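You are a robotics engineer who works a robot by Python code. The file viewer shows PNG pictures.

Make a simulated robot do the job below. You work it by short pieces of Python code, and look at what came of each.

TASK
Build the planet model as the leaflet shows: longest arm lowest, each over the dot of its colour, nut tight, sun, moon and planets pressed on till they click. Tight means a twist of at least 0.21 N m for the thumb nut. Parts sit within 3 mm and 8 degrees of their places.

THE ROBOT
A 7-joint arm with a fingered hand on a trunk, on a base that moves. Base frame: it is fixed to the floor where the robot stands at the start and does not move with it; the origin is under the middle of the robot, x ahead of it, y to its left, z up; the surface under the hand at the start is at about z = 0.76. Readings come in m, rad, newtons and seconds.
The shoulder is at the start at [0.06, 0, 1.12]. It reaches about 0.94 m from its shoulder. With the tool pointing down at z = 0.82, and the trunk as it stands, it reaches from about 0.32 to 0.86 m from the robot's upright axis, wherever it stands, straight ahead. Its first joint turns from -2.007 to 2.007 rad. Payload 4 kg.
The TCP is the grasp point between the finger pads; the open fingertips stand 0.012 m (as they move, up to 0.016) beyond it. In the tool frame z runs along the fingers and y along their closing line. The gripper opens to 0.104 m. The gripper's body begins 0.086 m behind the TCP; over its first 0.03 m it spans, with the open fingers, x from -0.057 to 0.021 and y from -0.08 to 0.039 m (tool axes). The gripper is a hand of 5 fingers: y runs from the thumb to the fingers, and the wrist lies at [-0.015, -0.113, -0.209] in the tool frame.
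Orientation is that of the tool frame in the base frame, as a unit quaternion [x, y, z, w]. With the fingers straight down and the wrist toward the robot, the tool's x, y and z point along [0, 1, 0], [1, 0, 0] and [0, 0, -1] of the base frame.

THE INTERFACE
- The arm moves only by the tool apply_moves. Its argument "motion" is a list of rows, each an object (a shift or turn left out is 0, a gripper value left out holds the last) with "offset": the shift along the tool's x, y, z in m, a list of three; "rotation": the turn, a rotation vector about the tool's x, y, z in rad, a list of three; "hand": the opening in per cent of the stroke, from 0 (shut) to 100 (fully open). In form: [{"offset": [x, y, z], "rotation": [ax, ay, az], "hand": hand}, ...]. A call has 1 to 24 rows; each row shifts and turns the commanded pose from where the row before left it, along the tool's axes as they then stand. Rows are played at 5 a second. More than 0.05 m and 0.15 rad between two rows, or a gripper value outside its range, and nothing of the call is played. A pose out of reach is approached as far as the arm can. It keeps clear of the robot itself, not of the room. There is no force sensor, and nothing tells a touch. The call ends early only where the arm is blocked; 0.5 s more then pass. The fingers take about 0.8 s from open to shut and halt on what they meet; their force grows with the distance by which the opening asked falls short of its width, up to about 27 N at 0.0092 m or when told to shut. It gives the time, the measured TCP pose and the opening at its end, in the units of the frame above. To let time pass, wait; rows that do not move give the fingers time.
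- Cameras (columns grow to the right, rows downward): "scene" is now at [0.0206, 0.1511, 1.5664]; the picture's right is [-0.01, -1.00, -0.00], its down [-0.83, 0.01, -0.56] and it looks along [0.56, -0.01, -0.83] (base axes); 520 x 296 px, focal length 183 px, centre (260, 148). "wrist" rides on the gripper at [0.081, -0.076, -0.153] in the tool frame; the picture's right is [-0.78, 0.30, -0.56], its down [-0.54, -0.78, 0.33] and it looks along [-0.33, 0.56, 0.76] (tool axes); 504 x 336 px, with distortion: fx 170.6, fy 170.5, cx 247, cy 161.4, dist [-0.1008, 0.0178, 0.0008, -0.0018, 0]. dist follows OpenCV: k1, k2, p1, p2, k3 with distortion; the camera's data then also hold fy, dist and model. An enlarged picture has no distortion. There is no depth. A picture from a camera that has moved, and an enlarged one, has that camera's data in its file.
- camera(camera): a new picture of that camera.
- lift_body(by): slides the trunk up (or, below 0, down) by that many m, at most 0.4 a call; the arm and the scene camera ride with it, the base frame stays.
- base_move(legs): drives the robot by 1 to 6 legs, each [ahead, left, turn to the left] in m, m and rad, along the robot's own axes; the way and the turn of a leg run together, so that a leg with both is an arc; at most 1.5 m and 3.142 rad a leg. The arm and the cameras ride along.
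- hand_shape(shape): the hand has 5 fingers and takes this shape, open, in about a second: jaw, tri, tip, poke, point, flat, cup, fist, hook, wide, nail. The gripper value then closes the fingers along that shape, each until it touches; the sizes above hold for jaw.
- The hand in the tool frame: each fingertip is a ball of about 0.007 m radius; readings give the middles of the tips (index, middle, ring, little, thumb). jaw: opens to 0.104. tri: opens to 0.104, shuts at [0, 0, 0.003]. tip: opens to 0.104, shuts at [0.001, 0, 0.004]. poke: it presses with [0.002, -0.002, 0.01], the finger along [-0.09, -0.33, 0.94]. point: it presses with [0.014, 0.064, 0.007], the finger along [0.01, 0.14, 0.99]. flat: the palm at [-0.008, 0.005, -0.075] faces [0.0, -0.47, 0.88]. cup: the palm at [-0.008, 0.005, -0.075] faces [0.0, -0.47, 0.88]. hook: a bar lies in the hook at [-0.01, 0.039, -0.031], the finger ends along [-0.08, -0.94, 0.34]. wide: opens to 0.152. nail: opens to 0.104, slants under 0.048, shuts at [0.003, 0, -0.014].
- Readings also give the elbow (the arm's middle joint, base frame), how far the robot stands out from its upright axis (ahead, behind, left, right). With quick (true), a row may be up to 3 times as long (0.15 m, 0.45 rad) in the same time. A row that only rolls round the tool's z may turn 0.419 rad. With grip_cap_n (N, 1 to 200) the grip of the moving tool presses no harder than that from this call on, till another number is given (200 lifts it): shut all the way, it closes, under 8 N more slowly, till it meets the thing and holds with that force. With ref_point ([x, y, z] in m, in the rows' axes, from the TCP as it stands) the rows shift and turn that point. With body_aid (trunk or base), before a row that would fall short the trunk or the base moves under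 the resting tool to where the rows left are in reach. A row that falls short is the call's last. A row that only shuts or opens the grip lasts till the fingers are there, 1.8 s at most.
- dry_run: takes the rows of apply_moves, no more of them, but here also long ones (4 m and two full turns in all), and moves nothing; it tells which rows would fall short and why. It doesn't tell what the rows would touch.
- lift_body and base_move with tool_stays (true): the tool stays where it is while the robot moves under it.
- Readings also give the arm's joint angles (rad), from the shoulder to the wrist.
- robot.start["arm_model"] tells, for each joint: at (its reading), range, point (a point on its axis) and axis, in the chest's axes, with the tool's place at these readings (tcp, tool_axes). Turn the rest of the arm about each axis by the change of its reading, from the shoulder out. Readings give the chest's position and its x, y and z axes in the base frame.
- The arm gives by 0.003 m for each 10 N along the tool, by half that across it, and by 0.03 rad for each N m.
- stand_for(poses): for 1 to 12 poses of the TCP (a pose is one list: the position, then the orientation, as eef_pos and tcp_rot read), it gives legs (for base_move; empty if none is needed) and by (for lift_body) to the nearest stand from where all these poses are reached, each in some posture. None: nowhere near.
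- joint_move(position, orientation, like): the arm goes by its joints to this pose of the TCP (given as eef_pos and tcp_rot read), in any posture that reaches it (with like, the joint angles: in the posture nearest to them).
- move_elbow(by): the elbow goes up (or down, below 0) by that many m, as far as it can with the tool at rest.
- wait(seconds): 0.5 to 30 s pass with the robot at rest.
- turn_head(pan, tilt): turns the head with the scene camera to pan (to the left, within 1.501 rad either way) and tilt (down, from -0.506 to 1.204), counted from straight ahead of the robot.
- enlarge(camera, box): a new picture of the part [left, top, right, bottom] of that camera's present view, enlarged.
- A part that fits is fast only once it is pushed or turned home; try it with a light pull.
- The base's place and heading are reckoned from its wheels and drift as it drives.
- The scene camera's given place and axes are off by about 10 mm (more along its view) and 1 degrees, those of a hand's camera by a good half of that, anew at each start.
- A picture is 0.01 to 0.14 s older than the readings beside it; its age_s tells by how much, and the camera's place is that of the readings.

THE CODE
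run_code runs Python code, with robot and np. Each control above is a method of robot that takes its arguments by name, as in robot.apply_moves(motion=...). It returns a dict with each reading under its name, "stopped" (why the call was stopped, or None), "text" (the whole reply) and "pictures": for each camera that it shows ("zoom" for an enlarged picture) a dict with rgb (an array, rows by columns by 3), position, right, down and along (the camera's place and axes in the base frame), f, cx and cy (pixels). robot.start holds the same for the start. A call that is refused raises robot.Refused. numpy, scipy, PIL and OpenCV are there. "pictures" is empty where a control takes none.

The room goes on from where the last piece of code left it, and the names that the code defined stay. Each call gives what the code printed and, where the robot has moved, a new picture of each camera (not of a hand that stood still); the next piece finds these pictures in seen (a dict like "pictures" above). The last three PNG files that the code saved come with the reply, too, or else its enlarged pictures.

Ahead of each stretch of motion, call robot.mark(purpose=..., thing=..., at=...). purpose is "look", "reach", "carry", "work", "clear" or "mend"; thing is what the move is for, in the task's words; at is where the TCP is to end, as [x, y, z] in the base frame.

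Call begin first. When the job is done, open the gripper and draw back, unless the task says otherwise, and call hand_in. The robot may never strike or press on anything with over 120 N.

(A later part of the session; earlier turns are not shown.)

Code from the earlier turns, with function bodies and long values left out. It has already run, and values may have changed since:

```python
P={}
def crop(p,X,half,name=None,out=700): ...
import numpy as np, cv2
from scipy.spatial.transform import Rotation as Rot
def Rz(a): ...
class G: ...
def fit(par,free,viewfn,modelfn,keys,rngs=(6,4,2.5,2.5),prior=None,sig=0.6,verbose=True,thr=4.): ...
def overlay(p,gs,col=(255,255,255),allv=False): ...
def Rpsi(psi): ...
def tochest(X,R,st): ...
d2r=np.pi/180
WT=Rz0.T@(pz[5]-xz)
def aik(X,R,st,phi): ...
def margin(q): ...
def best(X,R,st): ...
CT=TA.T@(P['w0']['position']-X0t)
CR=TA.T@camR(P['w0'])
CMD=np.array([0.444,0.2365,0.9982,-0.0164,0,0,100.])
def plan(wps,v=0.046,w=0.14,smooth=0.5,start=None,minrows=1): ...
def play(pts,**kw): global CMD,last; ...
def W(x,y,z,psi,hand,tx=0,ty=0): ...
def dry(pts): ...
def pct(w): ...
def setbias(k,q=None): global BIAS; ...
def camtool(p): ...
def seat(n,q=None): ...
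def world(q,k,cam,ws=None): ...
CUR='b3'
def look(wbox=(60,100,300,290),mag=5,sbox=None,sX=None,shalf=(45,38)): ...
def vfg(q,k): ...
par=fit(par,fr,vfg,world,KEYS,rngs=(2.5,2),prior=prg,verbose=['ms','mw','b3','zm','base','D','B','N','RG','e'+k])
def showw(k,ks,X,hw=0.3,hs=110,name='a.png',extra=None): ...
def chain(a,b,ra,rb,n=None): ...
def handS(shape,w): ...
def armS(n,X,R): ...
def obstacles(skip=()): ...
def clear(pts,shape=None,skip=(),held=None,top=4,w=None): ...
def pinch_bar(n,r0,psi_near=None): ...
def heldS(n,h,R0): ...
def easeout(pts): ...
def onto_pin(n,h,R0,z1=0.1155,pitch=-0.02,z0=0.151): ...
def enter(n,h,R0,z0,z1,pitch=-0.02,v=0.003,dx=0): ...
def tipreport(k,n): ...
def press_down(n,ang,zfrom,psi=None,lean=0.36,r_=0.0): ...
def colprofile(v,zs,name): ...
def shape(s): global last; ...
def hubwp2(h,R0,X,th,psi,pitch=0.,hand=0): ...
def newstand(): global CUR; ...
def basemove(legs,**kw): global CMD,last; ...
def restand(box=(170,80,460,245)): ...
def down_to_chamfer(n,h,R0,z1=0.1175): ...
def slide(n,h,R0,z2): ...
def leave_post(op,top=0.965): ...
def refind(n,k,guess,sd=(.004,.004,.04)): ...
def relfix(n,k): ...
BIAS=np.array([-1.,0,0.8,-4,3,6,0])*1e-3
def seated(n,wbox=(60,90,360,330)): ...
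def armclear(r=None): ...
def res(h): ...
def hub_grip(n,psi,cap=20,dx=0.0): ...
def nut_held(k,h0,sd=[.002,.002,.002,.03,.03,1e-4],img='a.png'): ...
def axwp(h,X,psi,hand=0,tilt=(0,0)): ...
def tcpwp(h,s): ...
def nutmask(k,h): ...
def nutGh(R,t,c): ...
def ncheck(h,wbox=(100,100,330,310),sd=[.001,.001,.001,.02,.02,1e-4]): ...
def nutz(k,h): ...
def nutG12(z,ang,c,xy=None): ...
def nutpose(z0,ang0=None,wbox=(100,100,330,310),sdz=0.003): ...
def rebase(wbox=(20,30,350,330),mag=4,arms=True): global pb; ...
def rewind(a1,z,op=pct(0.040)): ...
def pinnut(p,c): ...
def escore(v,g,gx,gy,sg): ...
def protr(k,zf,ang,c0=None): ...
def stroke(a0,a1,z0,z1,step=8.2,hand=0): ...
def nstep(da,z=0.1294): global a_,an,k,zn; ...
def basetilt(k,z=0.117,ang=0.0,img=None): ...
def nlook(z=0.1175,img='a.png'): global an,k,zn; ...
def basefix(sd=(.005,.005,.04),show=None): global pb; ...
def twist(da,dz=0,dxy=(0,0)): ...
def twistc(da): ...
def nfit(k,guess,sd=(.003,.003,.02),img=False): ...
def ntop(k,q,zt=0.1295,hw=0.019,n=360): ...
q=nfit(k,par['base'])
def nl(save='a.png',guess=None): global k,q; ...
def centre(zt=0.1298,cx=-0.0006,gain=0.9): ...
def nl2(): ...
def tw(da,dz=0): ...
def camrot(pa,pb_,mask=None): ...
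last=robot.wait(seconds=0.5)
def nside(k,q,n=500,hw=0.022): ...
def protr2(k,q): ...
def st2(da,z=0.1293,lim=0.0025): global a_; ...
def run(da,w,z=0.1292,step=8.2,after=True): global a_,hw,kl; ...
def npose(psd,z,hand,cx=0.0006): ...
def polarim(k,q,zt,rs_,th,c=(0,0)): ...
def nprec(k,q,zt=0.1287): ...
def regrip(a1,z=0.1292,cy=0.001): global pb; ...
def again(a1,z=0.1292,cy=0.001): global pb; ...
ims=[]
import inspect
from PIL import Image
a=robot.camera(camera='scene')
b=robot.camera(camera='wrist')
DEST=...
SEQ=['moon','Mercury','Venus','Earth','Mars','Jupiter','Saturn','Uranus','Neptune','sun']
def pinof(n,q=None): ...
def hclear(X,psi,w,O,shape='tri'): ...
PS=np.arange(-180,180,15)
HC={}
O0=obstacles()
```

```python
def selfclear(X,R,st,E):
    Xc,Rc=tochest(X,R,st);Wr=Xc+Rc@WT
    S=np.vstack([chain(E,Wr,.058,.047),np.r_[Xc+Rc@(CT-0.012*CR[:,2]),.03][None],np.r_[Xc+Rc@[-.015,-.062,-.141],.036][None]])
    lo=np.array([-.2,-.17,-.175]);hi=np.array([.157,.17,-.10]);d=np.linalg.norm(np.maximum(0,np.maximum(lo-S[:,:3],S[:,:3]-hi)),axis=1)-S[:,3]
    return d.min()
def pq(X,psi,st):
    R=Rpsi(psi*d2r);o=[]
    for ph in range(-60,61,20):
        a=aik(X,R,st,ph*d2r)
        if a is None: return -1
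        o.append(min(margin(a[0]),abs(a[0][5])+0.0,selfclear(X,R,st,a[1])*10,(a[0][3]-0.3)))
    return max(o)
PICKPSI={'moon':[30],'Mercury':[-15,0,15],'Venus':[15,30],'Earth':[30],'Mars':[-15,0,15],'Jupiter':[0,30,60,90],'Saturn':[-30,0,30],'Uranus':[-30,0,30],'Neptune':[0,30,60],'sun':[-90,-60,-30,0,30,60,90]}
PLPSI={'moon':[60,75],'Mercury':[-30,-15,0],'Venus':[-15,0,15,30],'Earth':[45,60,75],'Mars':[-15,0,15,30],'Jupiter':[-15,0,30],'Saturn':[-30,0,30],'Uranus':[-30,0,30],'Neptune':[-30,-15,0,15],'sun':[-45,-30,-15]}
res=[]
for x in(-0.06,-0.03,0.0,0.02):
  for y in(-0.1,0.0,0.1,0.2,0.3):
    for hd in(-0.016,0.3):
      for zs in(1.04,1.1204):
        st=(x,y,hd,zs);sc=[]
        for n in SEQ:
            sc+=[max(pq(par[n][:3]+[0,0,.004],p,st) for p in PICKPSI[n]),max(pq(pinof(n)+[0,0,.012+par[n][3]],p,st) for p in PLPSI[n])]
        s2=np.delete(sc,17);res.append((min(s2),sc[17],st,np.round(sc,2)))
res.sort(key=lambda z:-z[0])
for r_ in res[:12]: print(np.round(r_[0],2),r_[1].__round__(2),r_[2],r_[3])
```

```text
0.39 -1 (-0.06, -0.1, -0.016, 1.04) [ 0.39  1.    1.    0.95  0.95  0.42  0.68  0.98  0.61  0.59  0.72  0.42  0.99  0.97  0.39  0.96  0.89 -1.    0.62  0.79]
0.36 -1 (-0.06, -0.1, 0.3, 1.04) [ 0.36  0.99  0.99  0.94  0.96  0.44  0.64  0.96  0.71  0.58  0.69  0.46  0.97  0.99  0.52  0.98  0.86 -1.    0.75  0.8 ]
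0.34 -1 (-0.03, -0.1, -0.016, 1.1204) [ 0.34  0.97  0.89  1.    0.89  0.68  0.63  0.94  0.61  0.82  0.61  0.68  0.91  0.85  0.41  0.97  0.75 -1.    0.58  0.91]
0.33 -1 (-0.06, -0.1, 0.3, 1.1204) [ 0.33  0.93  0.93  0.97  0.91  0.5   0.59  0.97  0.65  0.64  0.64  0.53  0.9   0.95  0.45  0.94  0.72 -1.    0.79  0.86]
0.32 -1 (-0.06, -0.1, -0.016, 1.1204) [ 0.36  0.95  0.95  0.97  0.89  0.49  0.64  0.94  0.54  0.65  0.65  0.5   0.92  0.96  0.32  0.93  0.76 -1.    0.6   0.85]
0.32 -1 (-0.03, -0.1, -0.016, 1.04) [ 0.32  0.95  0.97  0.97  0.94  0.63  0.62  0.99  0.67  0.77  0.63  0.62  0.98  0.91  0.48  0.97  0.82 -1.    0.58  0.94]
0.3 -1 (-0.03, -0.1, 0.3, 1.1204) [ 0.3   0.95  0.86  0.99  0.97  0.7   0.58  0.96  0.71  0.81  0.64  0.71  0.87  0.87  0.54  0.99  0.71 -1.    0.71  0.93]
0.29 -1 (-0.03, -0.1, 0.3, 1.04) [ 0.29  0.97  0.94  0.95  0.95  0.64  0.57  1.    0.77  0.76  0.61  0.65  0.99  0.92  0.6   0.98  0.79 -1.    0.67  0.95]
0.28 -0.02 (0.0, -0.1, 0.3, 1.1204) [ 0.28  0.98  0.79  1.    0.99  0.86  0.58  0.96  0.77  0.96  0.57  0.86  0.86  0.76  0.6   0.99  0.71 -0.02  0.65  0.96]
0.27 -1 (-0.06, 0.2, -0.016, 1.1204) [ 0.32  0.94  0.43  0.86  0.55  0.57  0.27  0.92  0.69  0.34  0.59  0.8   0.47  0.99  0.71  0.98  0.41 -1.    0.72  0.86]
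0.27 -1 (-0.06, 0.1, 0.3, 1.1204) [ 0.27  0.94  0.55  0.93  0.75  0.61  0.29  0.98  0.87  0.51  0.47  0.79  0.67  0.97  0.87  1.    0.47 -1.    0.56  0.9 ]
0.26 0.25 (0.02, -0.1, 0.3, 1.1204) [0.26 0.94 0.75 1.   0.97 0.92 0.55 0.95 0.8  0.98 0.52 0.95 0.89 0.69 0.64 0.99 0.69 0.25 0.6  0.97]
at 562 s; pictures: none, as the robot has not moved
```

```python
for st in [(0.02,0.229,-0.016,1.1204),(-0.03,0.229,-0.016,1.1204),(0.02,0.1,-0.016,1.1204),(-0.02,0.1,-0.016,1.1204),(0.02,0.0,-0.016,1.1204),(0.0,0.0,0.0,1.1204),(0.02,-0.05,0.0,1.1204),(0.02,-0.1,0.0,1.1204),(0.02,-0.1,0.15,1.1204),(0.02,-0.15,0.15,1.1204)]:
    sc=[]
    for n in SEQ:
        sc+=[max(pq(par[n][:3]+[0,0,.004],p,st) for p in PICKPSI[n]),max(pq(pinof(n)+[0,0,.012+par[n][3]],p,st) for p in PLPSI[n])]
    print(st,np.round(sc,2))
for st in [(0.02,-0.1,0.0,1.1204),(0.0,0.0,0.0,1.1204),(-0.03,0.1,0.0,1.1204)]:
    print(st)
    for n in SEQ: print(n,best(par[n][:3]+[0,0,.004],Rpsi(PICKPSI[n][len(PICKPSI[n])//2]*d2r),st),best(pinof(n)+[0,0,.012+par[n][3]],Rpsi(PLPSI[n][len(PLPSI[n])//2]*d2r),st))
```

```text
(0.02, 0.229, -0.016, 1.1204) [-0.05  0.95 -0.03  0.94  0.18  0.94 -0.    0.97  0.52  0.77  0.29  0.98  0.16  0.95  0.58  0.86  0.02 -1.    0.48  0.95]
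(-0.03, 0.229, -0.016, 1.1204) [ 0.29  0.97  0.31  0.88  0.42  0.72  0.19  0.93  0.6   0.48  0.53  0.89  0.34  0.95  0.65  0.99  0.32 -1.    0.61  0.94]
(0.02, 0.1, -0.016, 1.1204) [-0.07  0.91  0.43  0.98  0.67  1.    0.05  0.98  0.72  0.94  0.27  0.97  0.55  0.86  0.87  0.82  0.13  0.25  0.25  0.96]
(-0.02, 0.1, -0.016, 1.1204) [ 0.15  0.96  0.51  0.99  0.71  0.86  0.17  0.98  0.8   0.8   0.39  0.98  0.62  0.89  0.83  0.96  0.37 -1.    0.49  0.96]
(0.02, 0.0, -0.016, 1.1204) [-0.01  0.88  0.66  0.97  0.85  0.98  0.17  0.98  0.91  0.99  0.25  0.99  0.75  0.73  0.88  0.91  0.53  0.31  0.41  0.98]
(0.0, 0.0, 0.0, 1.1204) [0.07 0.94 0.68 0.96 0.85 0.93 0.36 0.99 0.95 0.9  0.44 0.96 0.76 0.8  0.86 0.91 0.58 0.08 0.46 0.98]
(0.02, -0.05, 0.0, 1.1204) [0.   0.89 0.71 0.98 0.9  0.94 0.45 0.92 0.96 0.97 0.4  1.   0.87 0.69 0.82 0.98 0.59 0.3  0.48 1.  ]
(0.02, -0.1, 0.0, 1.1204) [0.04 0.96 0.78 0.98 0.96 0.94 0.59 0.97 0.71 1.   0.55 0.93 0.89 0.68 0.53 0.97 0.74 0.26 0.49 0.95]
(0.02, -0.1, 0.15, 1.1204) [0.26 0.95 0.76 0.99 0.96 0.93 0.57 0.96 0.75 0.99 0.53 0.95 0.89 0.68 0.59 0.98 0.71 0.27 0.51 0.96]
(0.02, -0.15, 0.15, 1.1204) [0.39 0.95 0.87 0.94 0.87 0.88 0.71 0.99 0.44 0.97 0.64 0.85 0.89 0.73 0.19 0.95 0.84 0.19 0.56 0.95]
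(0.02, -0.1, 0.0, 1.1204)
moon (30, array([-0.33,  0.99,  0.57,  2.36, -2.57,  0.94,  2.59]), np.float64(0.29), (-60, 80)) (0, array([-0.11,  0.68,  0.  ,  1.67,  0.94,  0.77, -1.89]), np.float64(0.98), (-80, 80))
Mercury (10, array([-1.14,  1.03,  0.2 ,  1.57, -1.3 ,  0.81,  2.31]), np.float64(0.69), (-50, 80)) (0, array([-0.21,  0.71,  0.  ,  1.61, -0.9 ,  0.36,  1.26]), np.float64(1.03), (-80, 80))
Venus (40, array([-0.82,  1.26,  0.72,  1.36, -1.79,  0.88,  1.84]), np.float64(1.07), (-70, 80)) (0, array([-0.23,  0.9 ,  0.  ,  1.24,  0.05,  0.36, -0.07]), np.float64(1.21), (-80, 80))
Earth (30, array([-0.57,  1.  ,  0.6 ,  2.06, -2.21,  0.83,  2.4 ]), np.float64(0.59), (-50, 80)) (0, array([-0.11,  0.68,  0.  ,  1.65,  0.97,  0.62, -1.7 ]), np.float64(0.99), (-80, 80))
Mars (30, array([-1.13,  1.39,  0.52,  0.84, -1.33,  1.15,  1.92]), np.float64(0.81), (-80, 80)) (40, array([ 0.47,  1.03,  0.84,  1.34, -1.05,  0.5 ,  0.4 ]), np.float64(1.3), (-80, 80))
Jupiter (-40, array([-1.57,  1.04, -0.78,  2.22,  2.47,  0.82, -2.18]), np.float64(0.38), (-80, 80)) (0, array([-0.45,  0.89, -0.  ,  1.23, -0.58,  0.5 ,  0.88]), np.float64(1.2), (-80, 80))
Saturn (20, array([-1.06,  1.12,  0.38,  1.38, -1.33,  0.97,  2.19]), np.float64(0.81), (-60, 80)) (0, array([-0.13,  0.45, -0.  ,  2.04, -1.47,  0.08,  1.58]), np.float64(0.61), (-80, 80))
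Uranus (0, array([-1.35,  1.54,  0.  ,  0.39, -0.69,  1.16,  1.62]), np.float64(0.35), (-80, 80)) (0, array([-0.59,  0.69,  0.  ,  1.63, -0.93,  0.43,  1.38]), np.float64(1.0), (-80, 80))
Neptune (30, array([-0.66,  1.02,  0.6 ,  1.91, -2.07,  0.8 ,  2.28]), np.float64(0.72), (-50, 80)) (0, array([-0.12,  1.24,  0.  ,  0.56, -0.11,  0.7 ,  0.18]), np.float64(0.53), (-80, 80))
sun (-10, array([-1.19,  0.78, -0.23,  2.49, -2.4 ,  0.6 , -2.81]), np.float64(0.16), (-50, 80)) (-30, array([-0.79,  0.89, -0.69,  1.43,  0.02,  0.53,  0.93]), np.float64(1.16), (-80, 80))
(0.0, 0.0, 0.0, 1.1204)
moon (-60, array([-1.51,  1.34, -0.85,  2.5 ,  2.78,  1.1 , -1.97]), np.float64(0.08), (-80, 80)) (10, array([ 0.28,  0.74,  0.26,  1.6 ,  0.65,  0.82, -1.86]), np.float64(1.05), (-80, 80))
Mercury (60, array([-0.36,  1.35,  1.02,  1.89, -2.04,  1.41,  2.37]), np.float64(0.6), (-50, 80)) (0, array([-0.01,  0.73,  0.  ,  1.57, -0.66,  0.26,  0.86]), np.float64(1.05), (-80, 80))
Venus (30, array([-0.71,  1.08,  0.58,  1.71, -1.94,  0.74,  2.1 ]), np.float64(0.9), (-60, 80)) (0, array([-0.06,  0.91,  0.  ,  1.22,  0.32,  0.4 , -0.46]), np.float64(1.18), (-80, 80))
Earth (40, array([-0.15,  1.07,  0.74,  2.28, -2.49,  0.95,  2.33]), np.float64(0.37), (-70, 80)) (0, array([ 0.09,  0.72,  0.  ,  1.58,  0.9 ,  0.77, -1.79]), np.float64(1.03), (-80, 80))
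Mars (20, array([-1.03,  1.16,  0.37,  1.34, -1.35,  0.95,  2.15]), np.float64(0.85), (-80, 80)) (0, array([ 0.16,  0.92,  0.  ,  1.2 ,  0.57,  0.48, -0.86]), np.float64(1.17), (-80, 80))
Jupiter (-30, array([-1.12,  0.93, -0.62,  2.36,  2.41,  0.94, -2.59]), np.float64(0.29), (-80, 80)) (-30, array([-0.65,  0.95, -0.66,  1.31,  0.72,  0.44, -0.17]), np.float64(1.26), (-80, 80))
Saturn (0, array([-1.2 ,  0.94,  0.  ,  1.73, -1.28,  0.63,  2.34]), np.float64(0.66), (-50, 80)) (0, array([ 0.14,  0.49,  0.  ,  1.97,  1.14,  0.09, -1.25]), np.float64(0.68), (-80, 80))
Uranus (30, array([-1.  ,  1.28,  0.54,  1.1 , -1.41,  1.09,  2.02]), np.float64(0.91), (-80, 80)) (0, array([-0.38,  0.63,  0.  ,  1.74, -0.95,  0.28,  1.24]), np.float64(0.91), (-80, 80))
Neptune (30, array([-0.41,  0.97,  0.61,  2.16, -2.36,  0.81,  2.42]), np.float64(0.49), (-60, 80)) (0, array([ 0.03,  1.34,  0.  ,  0.37,  0.02,  0.79, -0.04]), np.float64(0.34), (-80, 80))
sun (0, array([-0.44,  0.82,  0.  ,  2.63, -2.82,  0.92, -2.98]), np.float64(0.02), None) (-30, array([-0.61,  0.88, -0.7 ,  1.46,  0.21,  0.44,  0.61]), np.float64(1.19), (-80, 80))
(-0.03, 0.1, 0.0, 1.1204)
moon (-30, array([-0.54,  1.01, -0.53,  2.48,  2.55,  1.09, -2.77]), np.float64(0.17), (-80, 80)) (30, array([ 0.69,  0.94,  0.67,  1.4 ,  0.15,  0.92, -1.65]), np.float64(1.08), (-80, 80))
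Mercury (50, array([-0.15,  1.2 ,  0.88,  2.13, -2.14,  1.25,  2.45]), np.float64(0.53), (-60, 80)) (-30, array([-0.23,  0.93, -0.67,  1.41,  1.08,  0.44, -0.66]), np.float64(1.24), (-80, 80))
Venus (30, array([-0.45,  1.02,  0.6 ,  1.96, -2.23,  0.72,  2.25]), np.float64(0.64), (-80, 80)) (0, array([ 0.11,  1.  , -0.  ,  1.04,  0.45,  0.53, -0.7 ]), np.float64(1.01), (-80, 80))
Earth (-60, array([-1.47,  1.31, -0.93,  2.4 ,  2.66,  1.03, -1.9 ]), np.float64(0.21), (-80, 80)) (30, array([ 0.68,  0.94,  0.67,  1.37,  0.14,  0.78, -1.43]), np.float64(1.22), (-80, 80))
Mars (0, array([-1.13,  0.98, -0.  ,  1.67, -1.31,  0.6 ,  2.29]), np.float64(0.71), (-70, 80)) (0, array([ 0.31,  1.08, -0.  ,  0.9 ,  0.55,  0.68, -0.92]), np.float64(0.87), (-80, 80))
Jupiter (20, array([0.36, 0.85, 0.44, 2.36, 2.41, 0.4 , 2.72]), np.float64(0.29), (-80, 80)) (0, array([-0.08,  0.88, -0.  ,  1.25, -0.14,  0.37,  0.19]), np.float64(1.19), (-80, 80))
Saturn (50, array([-0.26,  1.19,  0.91,  2.  , -2.02,  1.25,  2.39]), np.float64(0.61), (-60, 80)) (0, array([ 0.36,  0.6 ,  0.  ,  1.78,  0.97,  0.26, -1.24]), np.float64(0.87), (-80, 80))
Uranus (10, array([-1.03,  1.05,  0.2 ,  1.49, -1.3 ,  0.77,  2.17]), np.float64(0.83), (-80, 80)) (0, array([-0.14,  0.63, -0.  ,  1.73, -0.56,  0.16,  0.67]), np.float64(0.92), (-80, 80))
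Neptune (50, array([ 0.21,  1.18,  0.87,  2.32, -2.58,  0.95,  2.06]), np.float64(0.28), (-80, 80)) None
sun (-30, array([-0.43,  0.94, -0.57,  2.58,  2.76,  1.  , -2.6 ]), np.float64(0.08), (-80, 80)) (-40, array([-0.47,  1.  , -0.86,  1.36,  0.74,  0.49,  0.06]), np.float64(1.3), (-80, 80))
at 562 s; pictures: none, as the robot has not moved
```

```python
BIAS[:]=0
u=CMD.copy();u[2]=0.968;u[6]=pct(0.040)
e=np.array([0.52,0.11,1.0,-5*d2r,0,0,pct(0.036)])
pts=plan([u,e],smooth=0.4)
print(len(pts));dry(pts);clear(pts)
def pq(X,psi,st):
    R=Rpsi(psi*d2r);o=[]
    for ph in range(-60,61,20):
        a=aik(X,R,st,ph*d2r)
        if a is None: return -1
        b=a[0].copy();b[4]=(b[4]+2*np.pi)%(2*np.pi)-np.pi;b[5]*=-1;b[6]=(b[6]+2*np.pi)%(2*np.pi)-np.pi
        o.append(min(max(margin(a[0]),margin(b)),selfclear(X,R,st,a[1])*10,(a[0][3]-0.3)))
    return max(o)
PICKPSI['Uranus']=[0,30,60]
for st in [(0.02,-0.13,-0.016,1.1204),(0.01,-0.13,-0.016,1.1204),(0.02,-0.15,-0.016,1.1204),(0.01,-0.10,-0.016,1.1204)]:
    sc=[]
    for n in SEQ:
        sc+=[max(pq(par[n][:3]+[0,0,.004],p,st) for p in PICKPSI[n]),max(pq(pinof(n)+[0,0,.012+par[n][3]],p,st) for p in PLPSI[n])]
    print(st,np.round(sc,2))
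ps=[]
for n,a,b in [('moon',30,75),('Mars',10,15),('Uranus',45,0),('Neptune',30,0),('sun',60,-30),('Earth',30,60)]:
    ps+=[list(par[n][:3]+[0,0,.004])+list(Rot.from_matrix(Rpsi(a*d2r)).as_quat()),list(pinof(n)+[0,0,.025+par[n][3]])+list(Rot.from_matrix(Rpsi(b*d2r)).as_quat())]
print(robot.stand_for(poses=[[float(x) for x in p] for p in ps])['text'])
```

```text
19
dry: every row is in reach
fingertips at the last pose, as now bent (base frame): [[0.548, 0.119, 0.994], [0.548, 0.101, 0.994], [0.512, 0.088, 1.054], [0.51, 0.077, 1.061], [0.492, 0.115, 0.995]]
clear (18 rows): index-grey 8mm@0.0; thumb-grey 11mm@0.0; index-post 15mm@0.3; thumb-post 16mm@0.0
(0.02, -0.13, -0.016, 1.1204) [0.22 1.   0.96 1.14 0.92 0.91 0.68 1.13 0.51 1.05 0.65 0.87 1.12 0.71 0.47 1.09 0.96 0.21 0.65 1.13]
(0.01, -0.13, -0.016, 1.1204) [0.29 1.04 0.97 1.15 0.91 0.86 0.69 1.17 0.5  1.01 0.66 0.83 1.13 0.74 0.44 1.11 0.97 0.09 0.64 1.12]
(0.02, -0.15, -0.016, 1.1204) [0.37 1.01 0.96 1.15 0.83 0.87 0.74 1.14 0.36 1.04 0.71 0.83 1.07 0.74 0.31 1.12 0.93 0.17 0.64 1.13]
(0.01, -0.1, -0.016, 1.1204) [0.12 1.02 1.   1.14 1.04 0.9  0.61 1.15 0.69 1.02 0.57 0.88 1.1  0.71 0.63 1.11 0.9  0.15 0.67 1.13]
legs: []
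by: 0.2
at 562 s; pictures: scene, wrist
```

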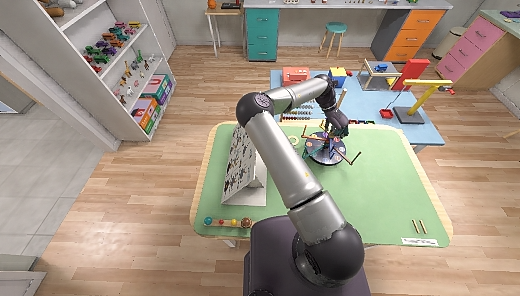

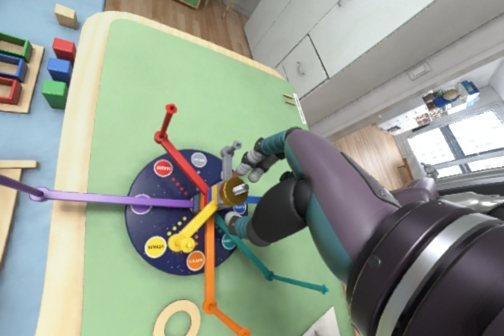

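```python
robot.mark(purpose='clear',thing='thumb nut',at=[0.52,0.11,1.0])
play(pts);armclear()
basefix(sd=(.002,.002,.01))
print(par['base'],q['base'])
```

```text
t 566.9 rows 18 meas-cmd mm [ 0.4  1.5 -2.6] mrad [-6. -3.  6.] w 0.0363 q [0.606, 0.028, 0.08, 2.393, 1.122, 0.284, -1.471] ["joints allow a turn about the tool's z of: [0.175, -3.84]"] 
arm clear leaflet 207 mm swivel right 0 deg
e [ 0.6  0.8  0.3 -1.  -0.2  0.2] base moved [-0.116  -0.6023 -5.8758] total [  -6.3913   15.2793 -178.2087]
[ 0.6783  0.039   0.7843 -0.2375  0.      0.    ] [ 0.6784  0.0396  0.7843 -0.2316  0.      0.    ]
at 567 s; pictures: scene, wrist, 3059_zoom.png, 3060_zoom.png, 3061_zoom.png
```

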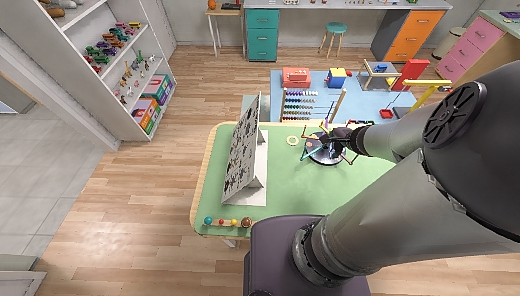

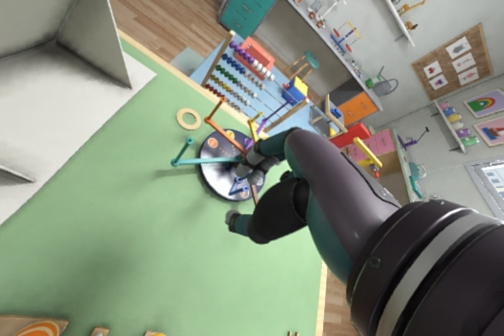

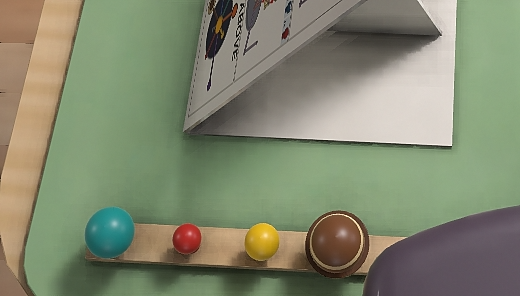

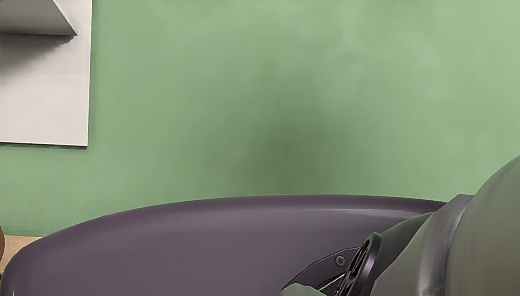

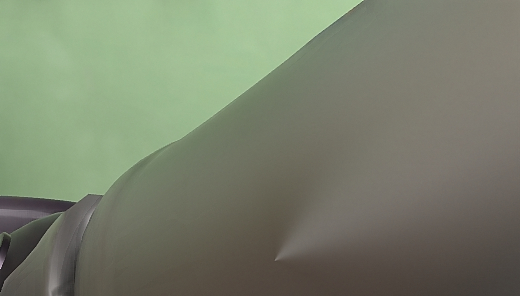

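```python
par['base'][:2]=q['base'][:2];par['base'][3]=q['base'][3];pb=par['base'][:3].copy()
robot.mark(purpose='reach',thing='moon',at=[0.315,0.160,0.794])
x,y,hd=last['robot x, y, heading'];d=Rz(hd).T@[0.018-x,-0.135-y,0]
basemove([[float(d[0]),float(d[1]),0.0]],tool_stays=True)
print(last['joint angles'],last['elbow'],CMD,BIAS)
ks=restand(box=(110,80,400,245));print(ks)
```

```text
base [0.1226, 0.1778, -0.008] tcp [ 0.52    0.1132  0.9976 -0.0949] cut short: leg 1 None
[0.469, 0.01, 0.182, 2.409, 0.92, 0.148, -1.082] [0.1857, 0.1724, 1.4715] [ 0.5201  0.1122  0.9986 -0.0871 -0.0005  0.0008 34.6154] [-0.0001  0.001  -0.001   0.      0.      0.      0.    ]
n {'s195': 482} med|r| 0.51
  b5 [-0.0002 -0.0008  0.0009] sd [0.001  0.0011 0.0011]
s195
at 569 s; pictures: scene, wrist, 3079_zoom.png, 3080_zoom.png, 3081_zoom.png
```

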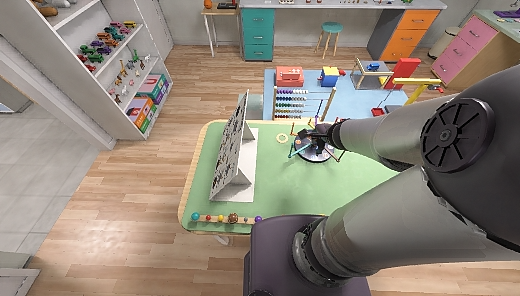

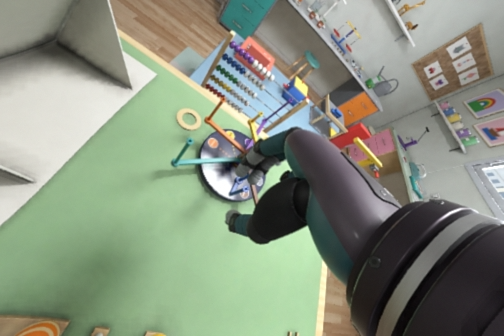

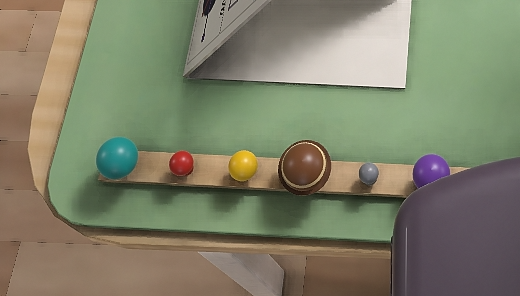

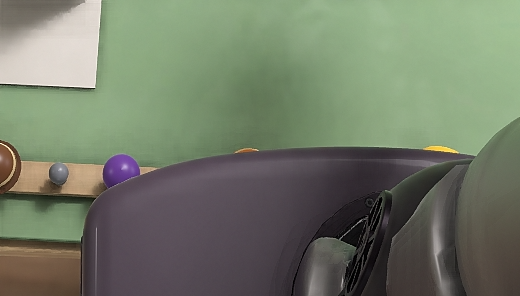

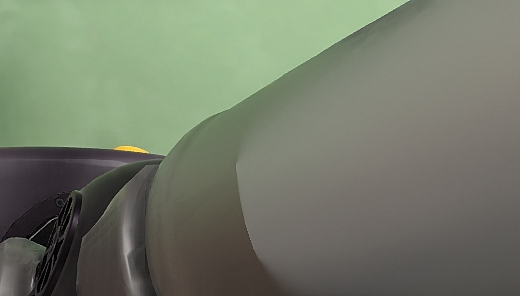

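```python
print(last['text'])
x,y,hd=last['robot x, y, heading'];d=Rz(hd).T@[0.018-x,-0.135-y,0]
basemove([[float(d[0]),-0.04,0.0],[0.0,float(d[1])+0.04,0.0]],tool_stays=True)
print(last['joint angles'],last['elbow'],CMD,BIAS)
```

```text
time: 568.8
eef_pos: [0.5205, 0.1115, 0.9977]
tcp_rot: [0.739, 0.673, -0.003, -0.001]
gripper_width: 0.0363
shape: tri
fingertips: [[0.0097, 0.025, 0.0039], [-0.0081, 0.0251, 0.0039], [-0.0246, -0.0069, -0.0559], [-0.036, -0.0085, -0.0609], [0.0002, -0.026, 0.0032]]
joint angles: [0.469, 0.01, 0.182, 2.409, 0.92, 0.148, -1.082]
elbow: [0.1857, 0.1724, 1.4715]
trunk travel left (down, up): [-0.701, 0.289]
robot x, y, heading: [0.1226, 0.1778, -0.008]
stands out: [0.46, 0.276, 0.276, 0.276]
chest position: [0.1212, 0.1794, 1.122]
chest axes: [[0.9999, -0.0108, -0.0006], [0.0108, 0.9999, -0.0006], [0.0007, 0.0006, 1.0]]
head pan, tilt: [-0.014, 0.976]
cut short: leg 1
base [0.0122, -0.1351, -0.013] tcp [ 0.5182  0.1099  0.9973 -0.0914] head pan, tilt: [-0.014, 0.976] None
[-1.368, 0.623, -0.942, 1.864, 0.208, 0.374, 0.565] [0.1176, 0.0613, 1.4047] [ 0.5183  0.1089  0.9983 -0.0836 -0.0022  0.0014 34.6154] [-0.0001  0.001  -0.001   0.      0.      0.      0.    ]
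at 577 s; pictures: scene, wrist
```

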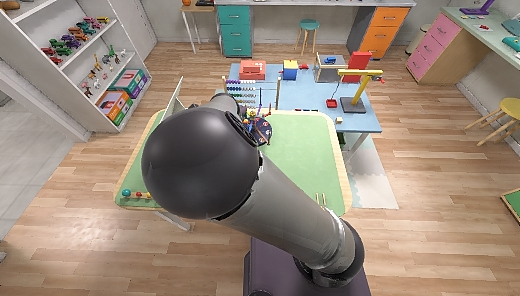

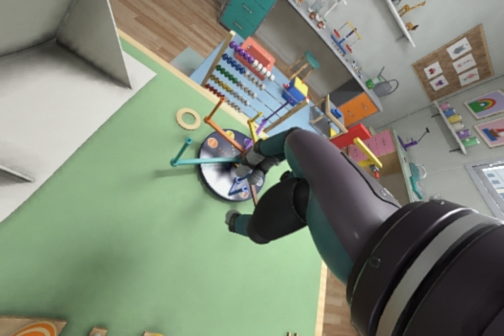

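```python
k,_=look(wbox=(20,40,330,336),mag=3)
par.update(fit(par,{CUR:[.01,.01,.01],'e'+k:[.0007]*3+[.001]*3},vfg,world,[k],rngs=(14,10,6,4,3,2),verbose=[CUR]))
print(par['e'+k]);setbias(k)
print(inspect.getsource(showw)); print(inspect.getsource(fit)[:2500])
showw(k,None,pb+[0,0,.06],300)
```

```text
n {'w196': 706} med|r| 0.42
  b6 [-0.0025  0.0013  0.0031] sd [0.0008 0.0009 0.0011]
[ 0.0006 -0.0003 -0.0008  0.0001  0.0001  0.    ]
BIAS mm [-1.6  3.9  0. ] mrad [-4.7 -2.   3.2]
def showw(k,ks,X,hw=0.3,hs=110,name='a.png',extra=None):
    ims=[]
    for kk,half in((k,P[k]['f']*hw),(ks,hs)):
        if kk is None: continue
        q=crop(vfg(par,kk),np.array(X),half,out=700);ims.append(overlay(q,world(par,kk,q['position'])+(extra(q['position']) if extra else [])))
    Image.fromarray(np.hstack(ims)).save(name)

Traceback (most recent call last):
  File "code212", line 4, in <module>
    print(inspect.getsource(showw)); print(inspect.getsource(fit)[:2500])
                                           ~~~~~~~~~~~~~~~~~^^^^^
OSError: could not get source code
at 577 s; pictures: 3090_zoom.png, 3091_zoom.png, 3092_zoom.png
```

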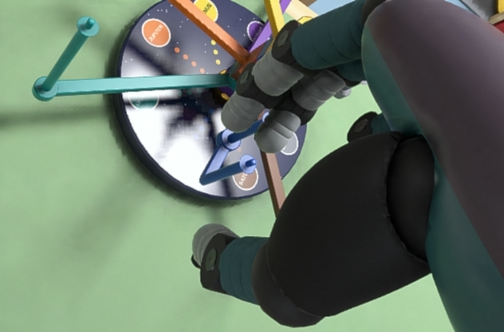

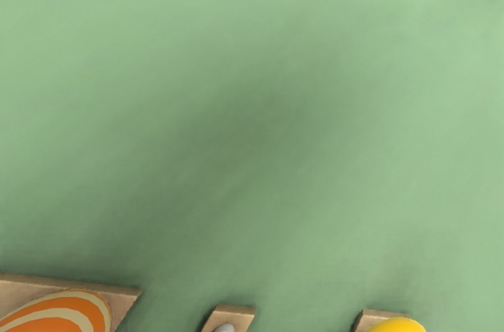

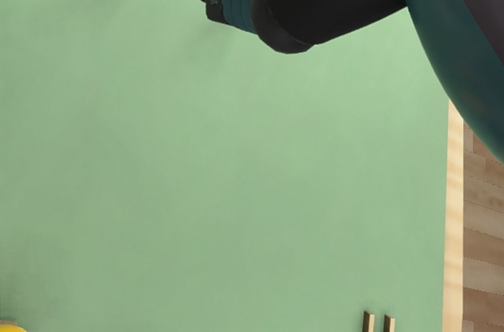

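```python
HB=np.array([0.0006,0.001,0.0038])   # where a ball's middle should lie in the tool frame
def ballwp(Xb,psi,hand,h=HB,dz=0): 
    X=np.array(Xb[:3])-Rpsi(psi)@h[:3]+[0,0,dz];return W(*X,psi,hand)
n='moon';ps=30*d2r;op=pct(0.032)
BIAS[:]=[-0.0022,0.003,-0.001,0.0,0,0,0]
hv=ballwp(par[n],ps,op,dz=0.028);a=hv.copy();a[2]+=0.05;a[:2]+=[0.012,-0.003]
pts=plan([a,hv],smooth=0.5);print(len(pts));dry(pts);clear(np.vstack([pts,ballwp(par[n],ps,op)]),skip=(n,))
```

```text
9
dry: every row is in reach
fingertips at the last pose, as now bent (base frame): [[0.334, 0.178, 0.819], [0.343, 0.162, 0.819], [0.323, 0.133, 0.878], [0.328, 0.123, 0.884], [0.294, 0.145, 0.82]]
clear (9 rows): index-Jupiter 16mm@9.0; curl-sun 18mm@9.0; thumb-sun 27mm@9.0; palm-sun 44mm@9.0
at 577 s; pictures: scene, wrist
```

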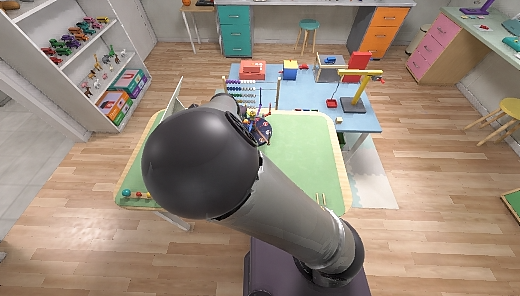

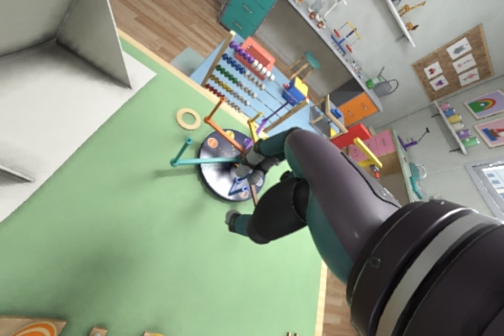

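```python
robot.mark(purpose='reach',thing='moon',at=[0.315,0.160,0.793])
play(pts);armclear()
k,_=look(wbox=(110,110,290,290),mag=6)
showw(k,None,par[n][:3],0.35)
Image.fromarray(P[k]['rgb']).save('b.png')
```

```text
t 579.4 rows 8 meas-cmd mm [1.4 1.9 0.9] mrad [-7. -2.  1.] w 0.032 q [-1.398, 0.801, -0.426, 2.297, 0.168, -0.447, 0.48] ["joints allow a turn about the tool's z of: [0.349, -4.712]"] 
arm clear sun 162 mm swivel right -18 deg
at 579 s; pictures: scene, wrist, a.png, b.png
```

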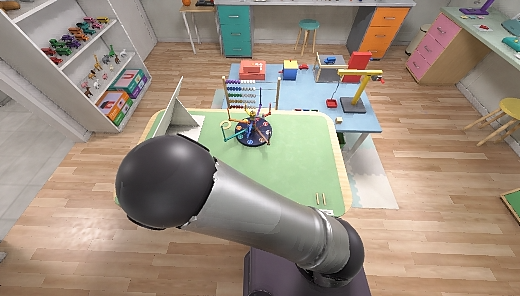

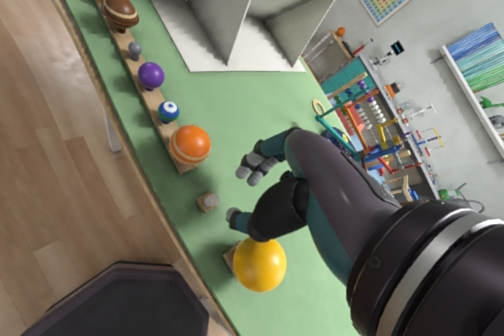

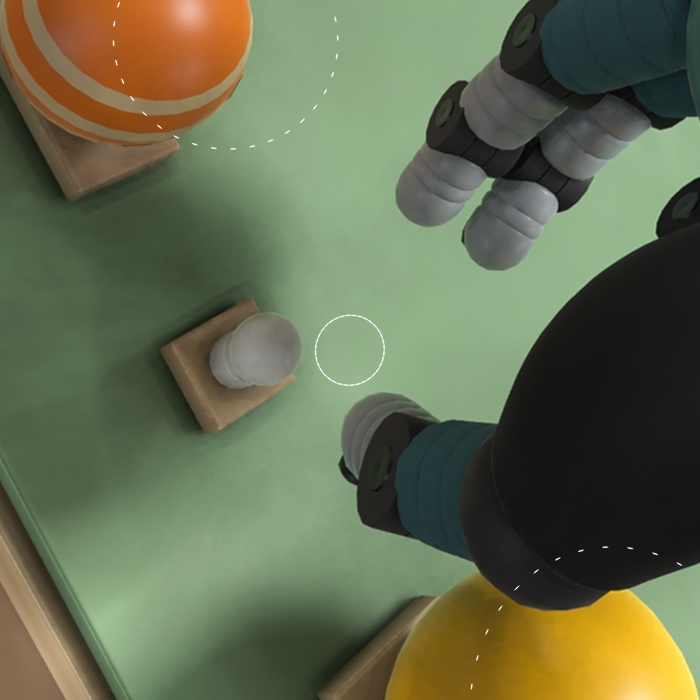

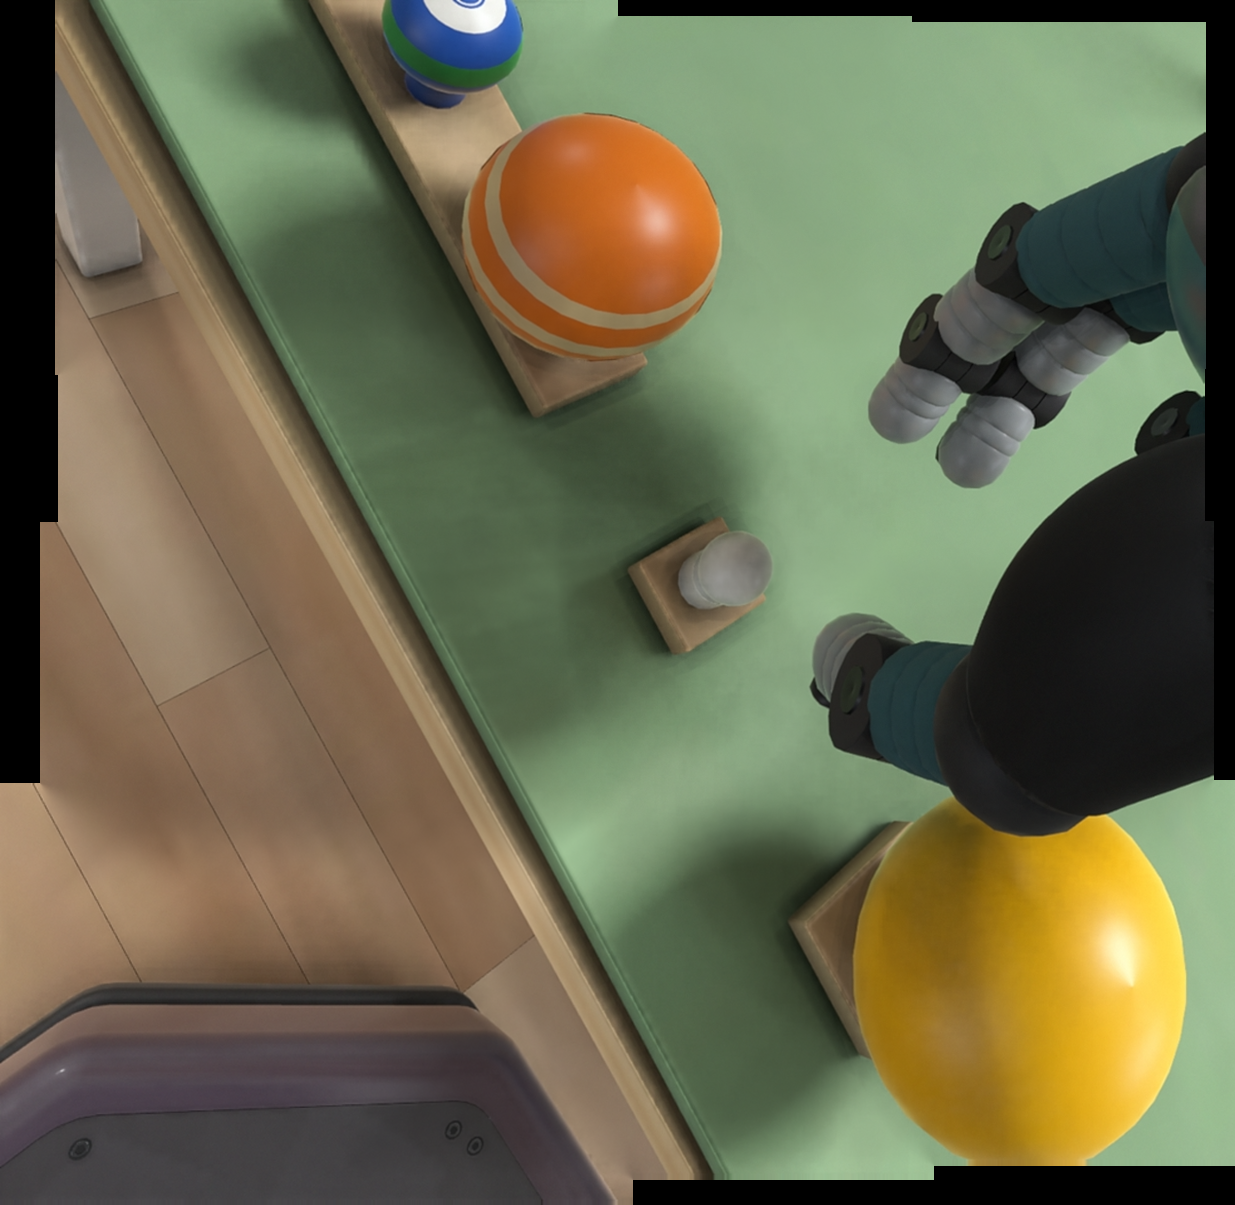

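```python
b6=par[CUR].copy()
ks=restand(box=(130,85,350,215));print(b6,par[CUR],par['e'+ks])
k,_=look(wbox=(80,0,420,320),mag=4)
v=vfg(par,k);Image.fromarray(overlay(v,world(par,k,v['position']))).save('b.png')
v=vfg(par,ks);Image.fromarray(overlay(v,world(par,ks,v['position']))).save('a.png')
print(last['text'])
```

```text
n {'s198': 1243} med|r| 0.38
  b6 [-0.0016 -0.0014  0.0011] sd [0.0011 0.001  0.0012]
[-0.0025  0.0013  0.0031] [-0.0016 -0.0014  0.0011] [ 0.     -0.     -0.     -0.0004 -0.0005  0.0004]
time: 579.4
eef_pos: [0.318, 0.1581, 0.8229]
tcp_rot: [0.503, 0.864, -0.001, 0.0]
gripper_width: 0.032
shape: tri
fingertips: [[0.0077, 0.0234, 0.0042], [-0.0085, 0.0232, 0.0037], [-0.0246, -0.0069, -0.0559], [-0.036, -0.0085, -0.0609], [-0.0007, -0.0239, 0.0034]]
joint angles: [-1.398, 0.801, -0.426, 2.297, 0.168, -0.447, 0.48]
elbow: [0.1218, 0.1089, 1.3655]
joints allow a turn about the tool's z of: [0.349, -4.712]
trunk travel left (down, up): [-0.701, 0.289]
robot x, y, heading: [0.0122, -0.135, -0.013]
stands out: [0.362, 0.276, 0.341, 0.276]
chest position: [0.0157, -0.1362, 1.1211]
chest axes: [[1.0, -0.0076, -0.0005], [0.0076, 1.0, -0.0019], [0.0005, 0.0019, 1.0]]
head pan, tilt: [-0.014, 0.976]
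at 579 s; pictures: b.png, a.png
```

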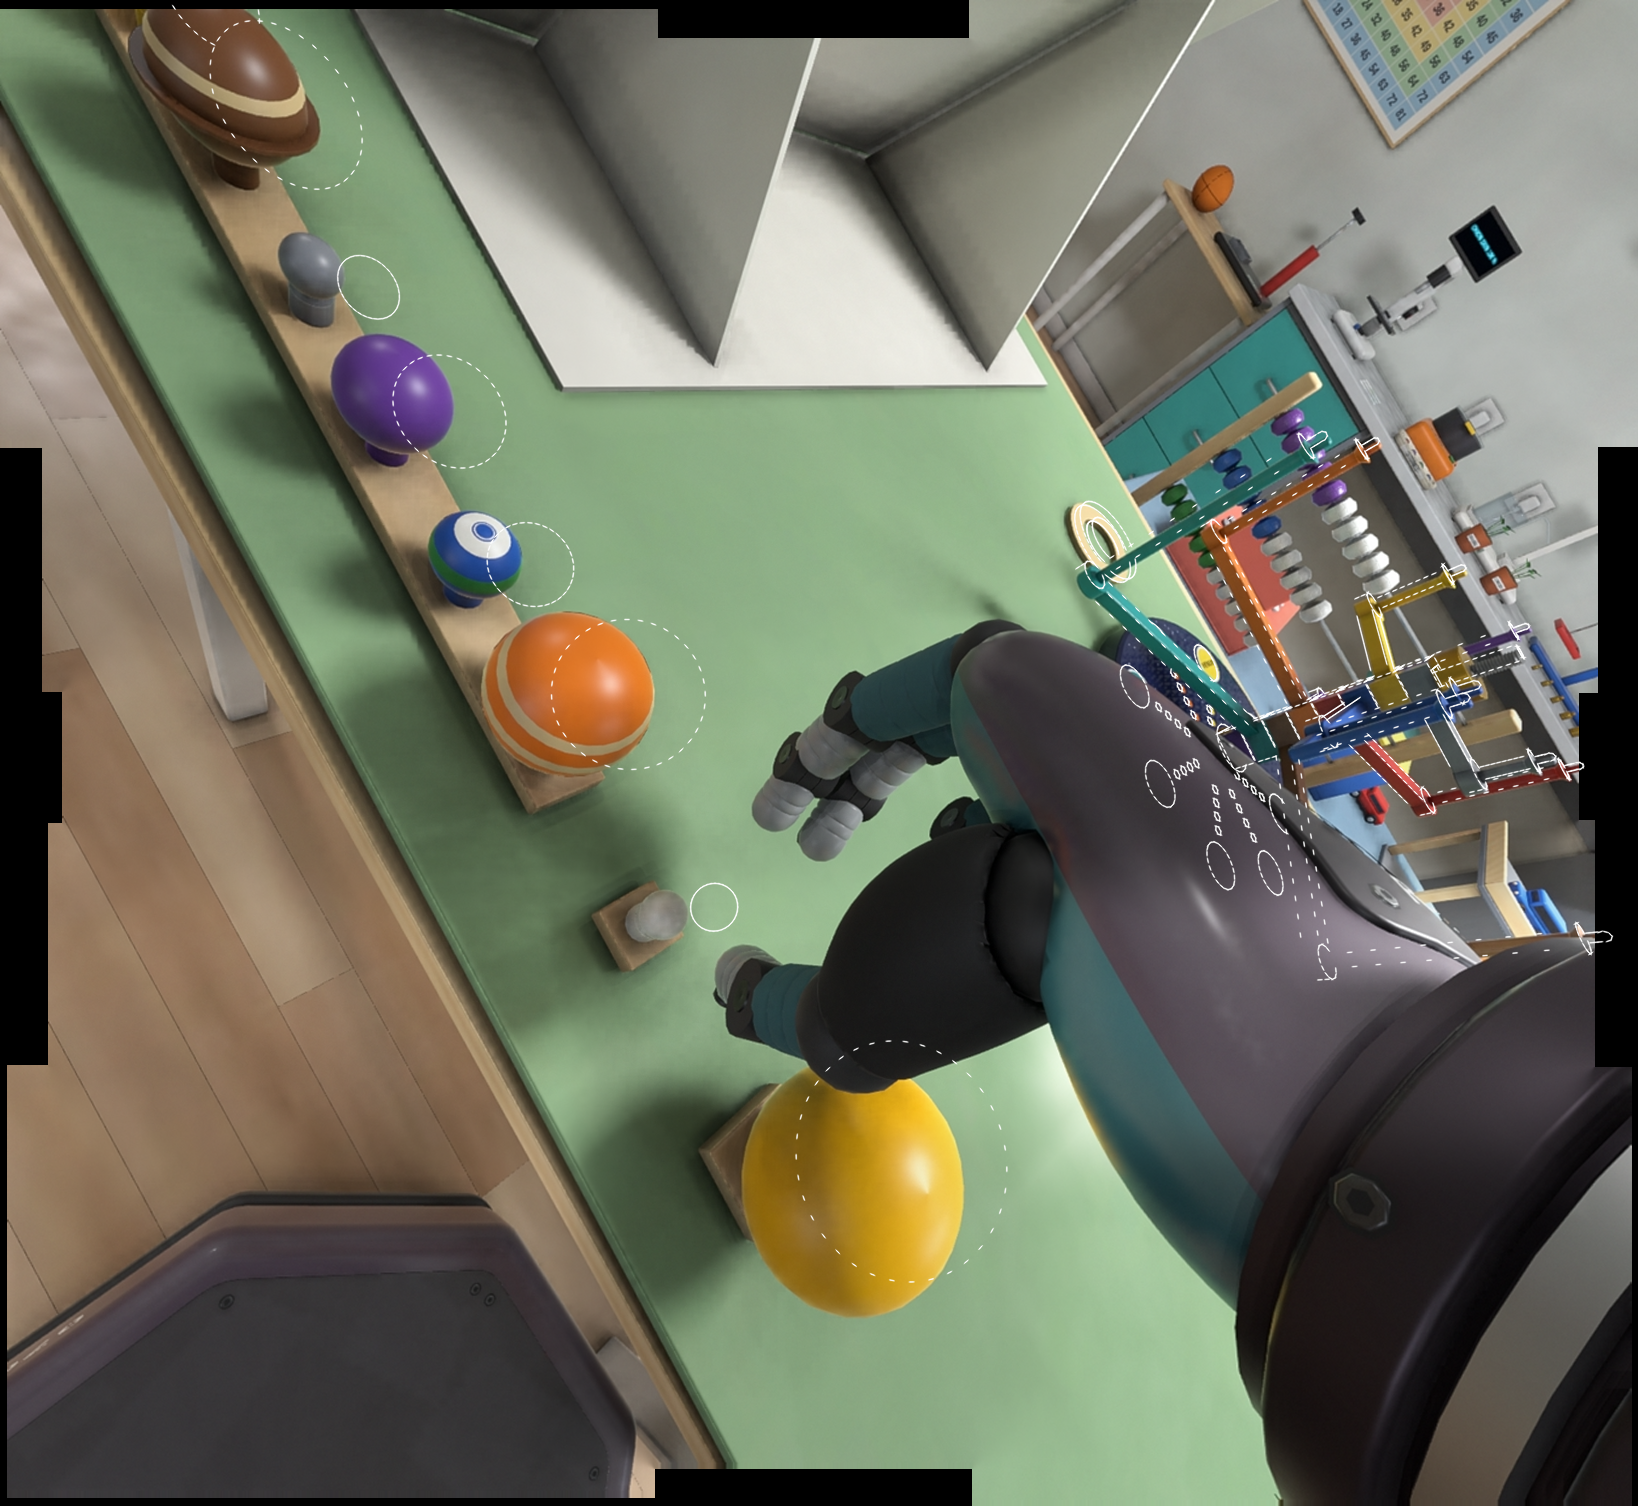

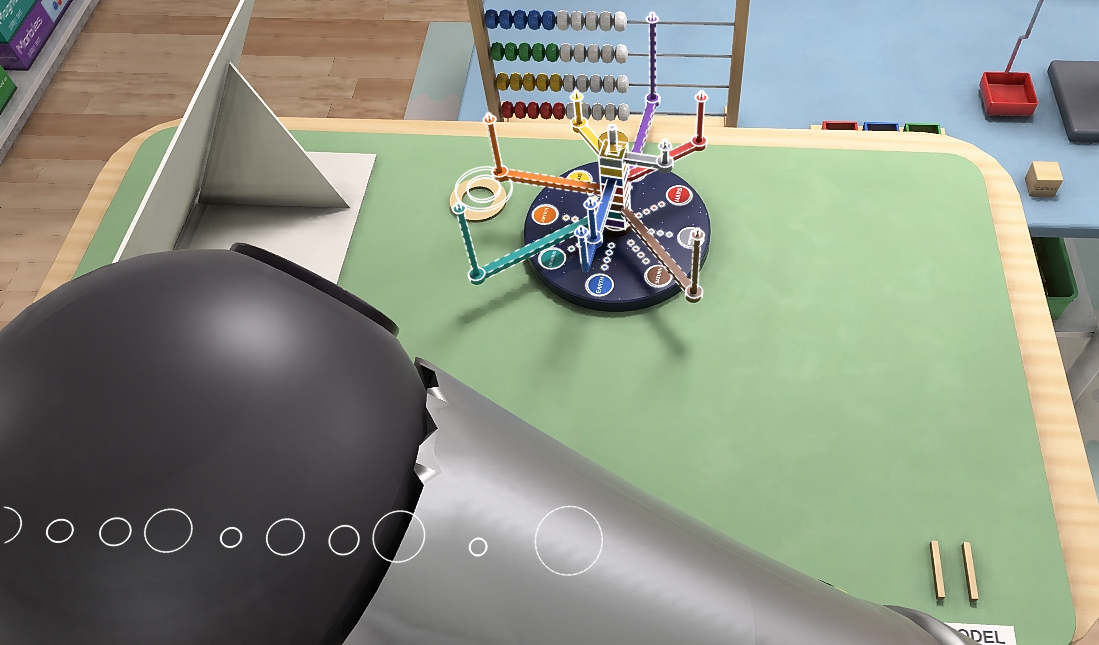

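```python
print([(s,np.round(par[s],4)) for s in par if s[0]=='b' and s[1:].isdigit()])
p0=dict(par);par[CUR]=par[CUR]+[0.0165,0.001,0];par['base']=par['base']+[0.0165,0.001,0,0,0,0]
par.update(fit(par,{CUR:[.01,.01,.01],'base':[.01,.01,1e-6,.02,1e-6,1e-6],'e'+k:[.0007]*3+[.001]*3,'e'+ks:[.0007]*3+[.001]*3},vfg,world,[k,ks],rngs=(16,10,6,4,3,2),verbose=[CUR,'base','e'+k,'e'+ks]))
v=vfg(par,k);Image.fromarray(overlay(v,world(par,k,v['position']))).save('b.png')
v=vfg(par,ks);Image.fromarray(overlay(v,world(par,ks,v['position']))).save('a.png')
```

```text
[('b0', array([-0.0005,  0.0017, -0.0001])), ('b2', array([-0.001 ,  0.0013, -0.0017])), ('b3', array([ 0.0006,  0.0001, -0.0009])), ('b4', array([ 0.0002,  0.0019, -0.0024])), ('b5', array([-0.0002, -0.0008,  0.0009])), ('b6', array([-0.0016, -0.0014,  0.0011]))]
n {'w199': 940, 's198': 1288} med|r| 0.37
  b6 [ 0.0134 -0.0061  0.0041] sd [0.0006 0.0007 0.0009]
  base [ 0.6961  0.0348  0.7843 -0.2284 -0.     -0.    ] sd [0.0002 0.0001 0.     0.0007 0.     0.    ]
  ew199 [-0.001  -0.0005 -0.0005 -0.0011  0.0006 -0.0012] sd [0.0005 0.0005 0.0004 0.0006 0.0004 0.0006]
  es198 [ 0.001  -0.0007  0.0003  0.0001  0.0007  0.0005] sd [0.0006 0.0006 0.0005 0.0006 0.0006 0.0007]
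at 579 s; pictures: b.png, a.png
```

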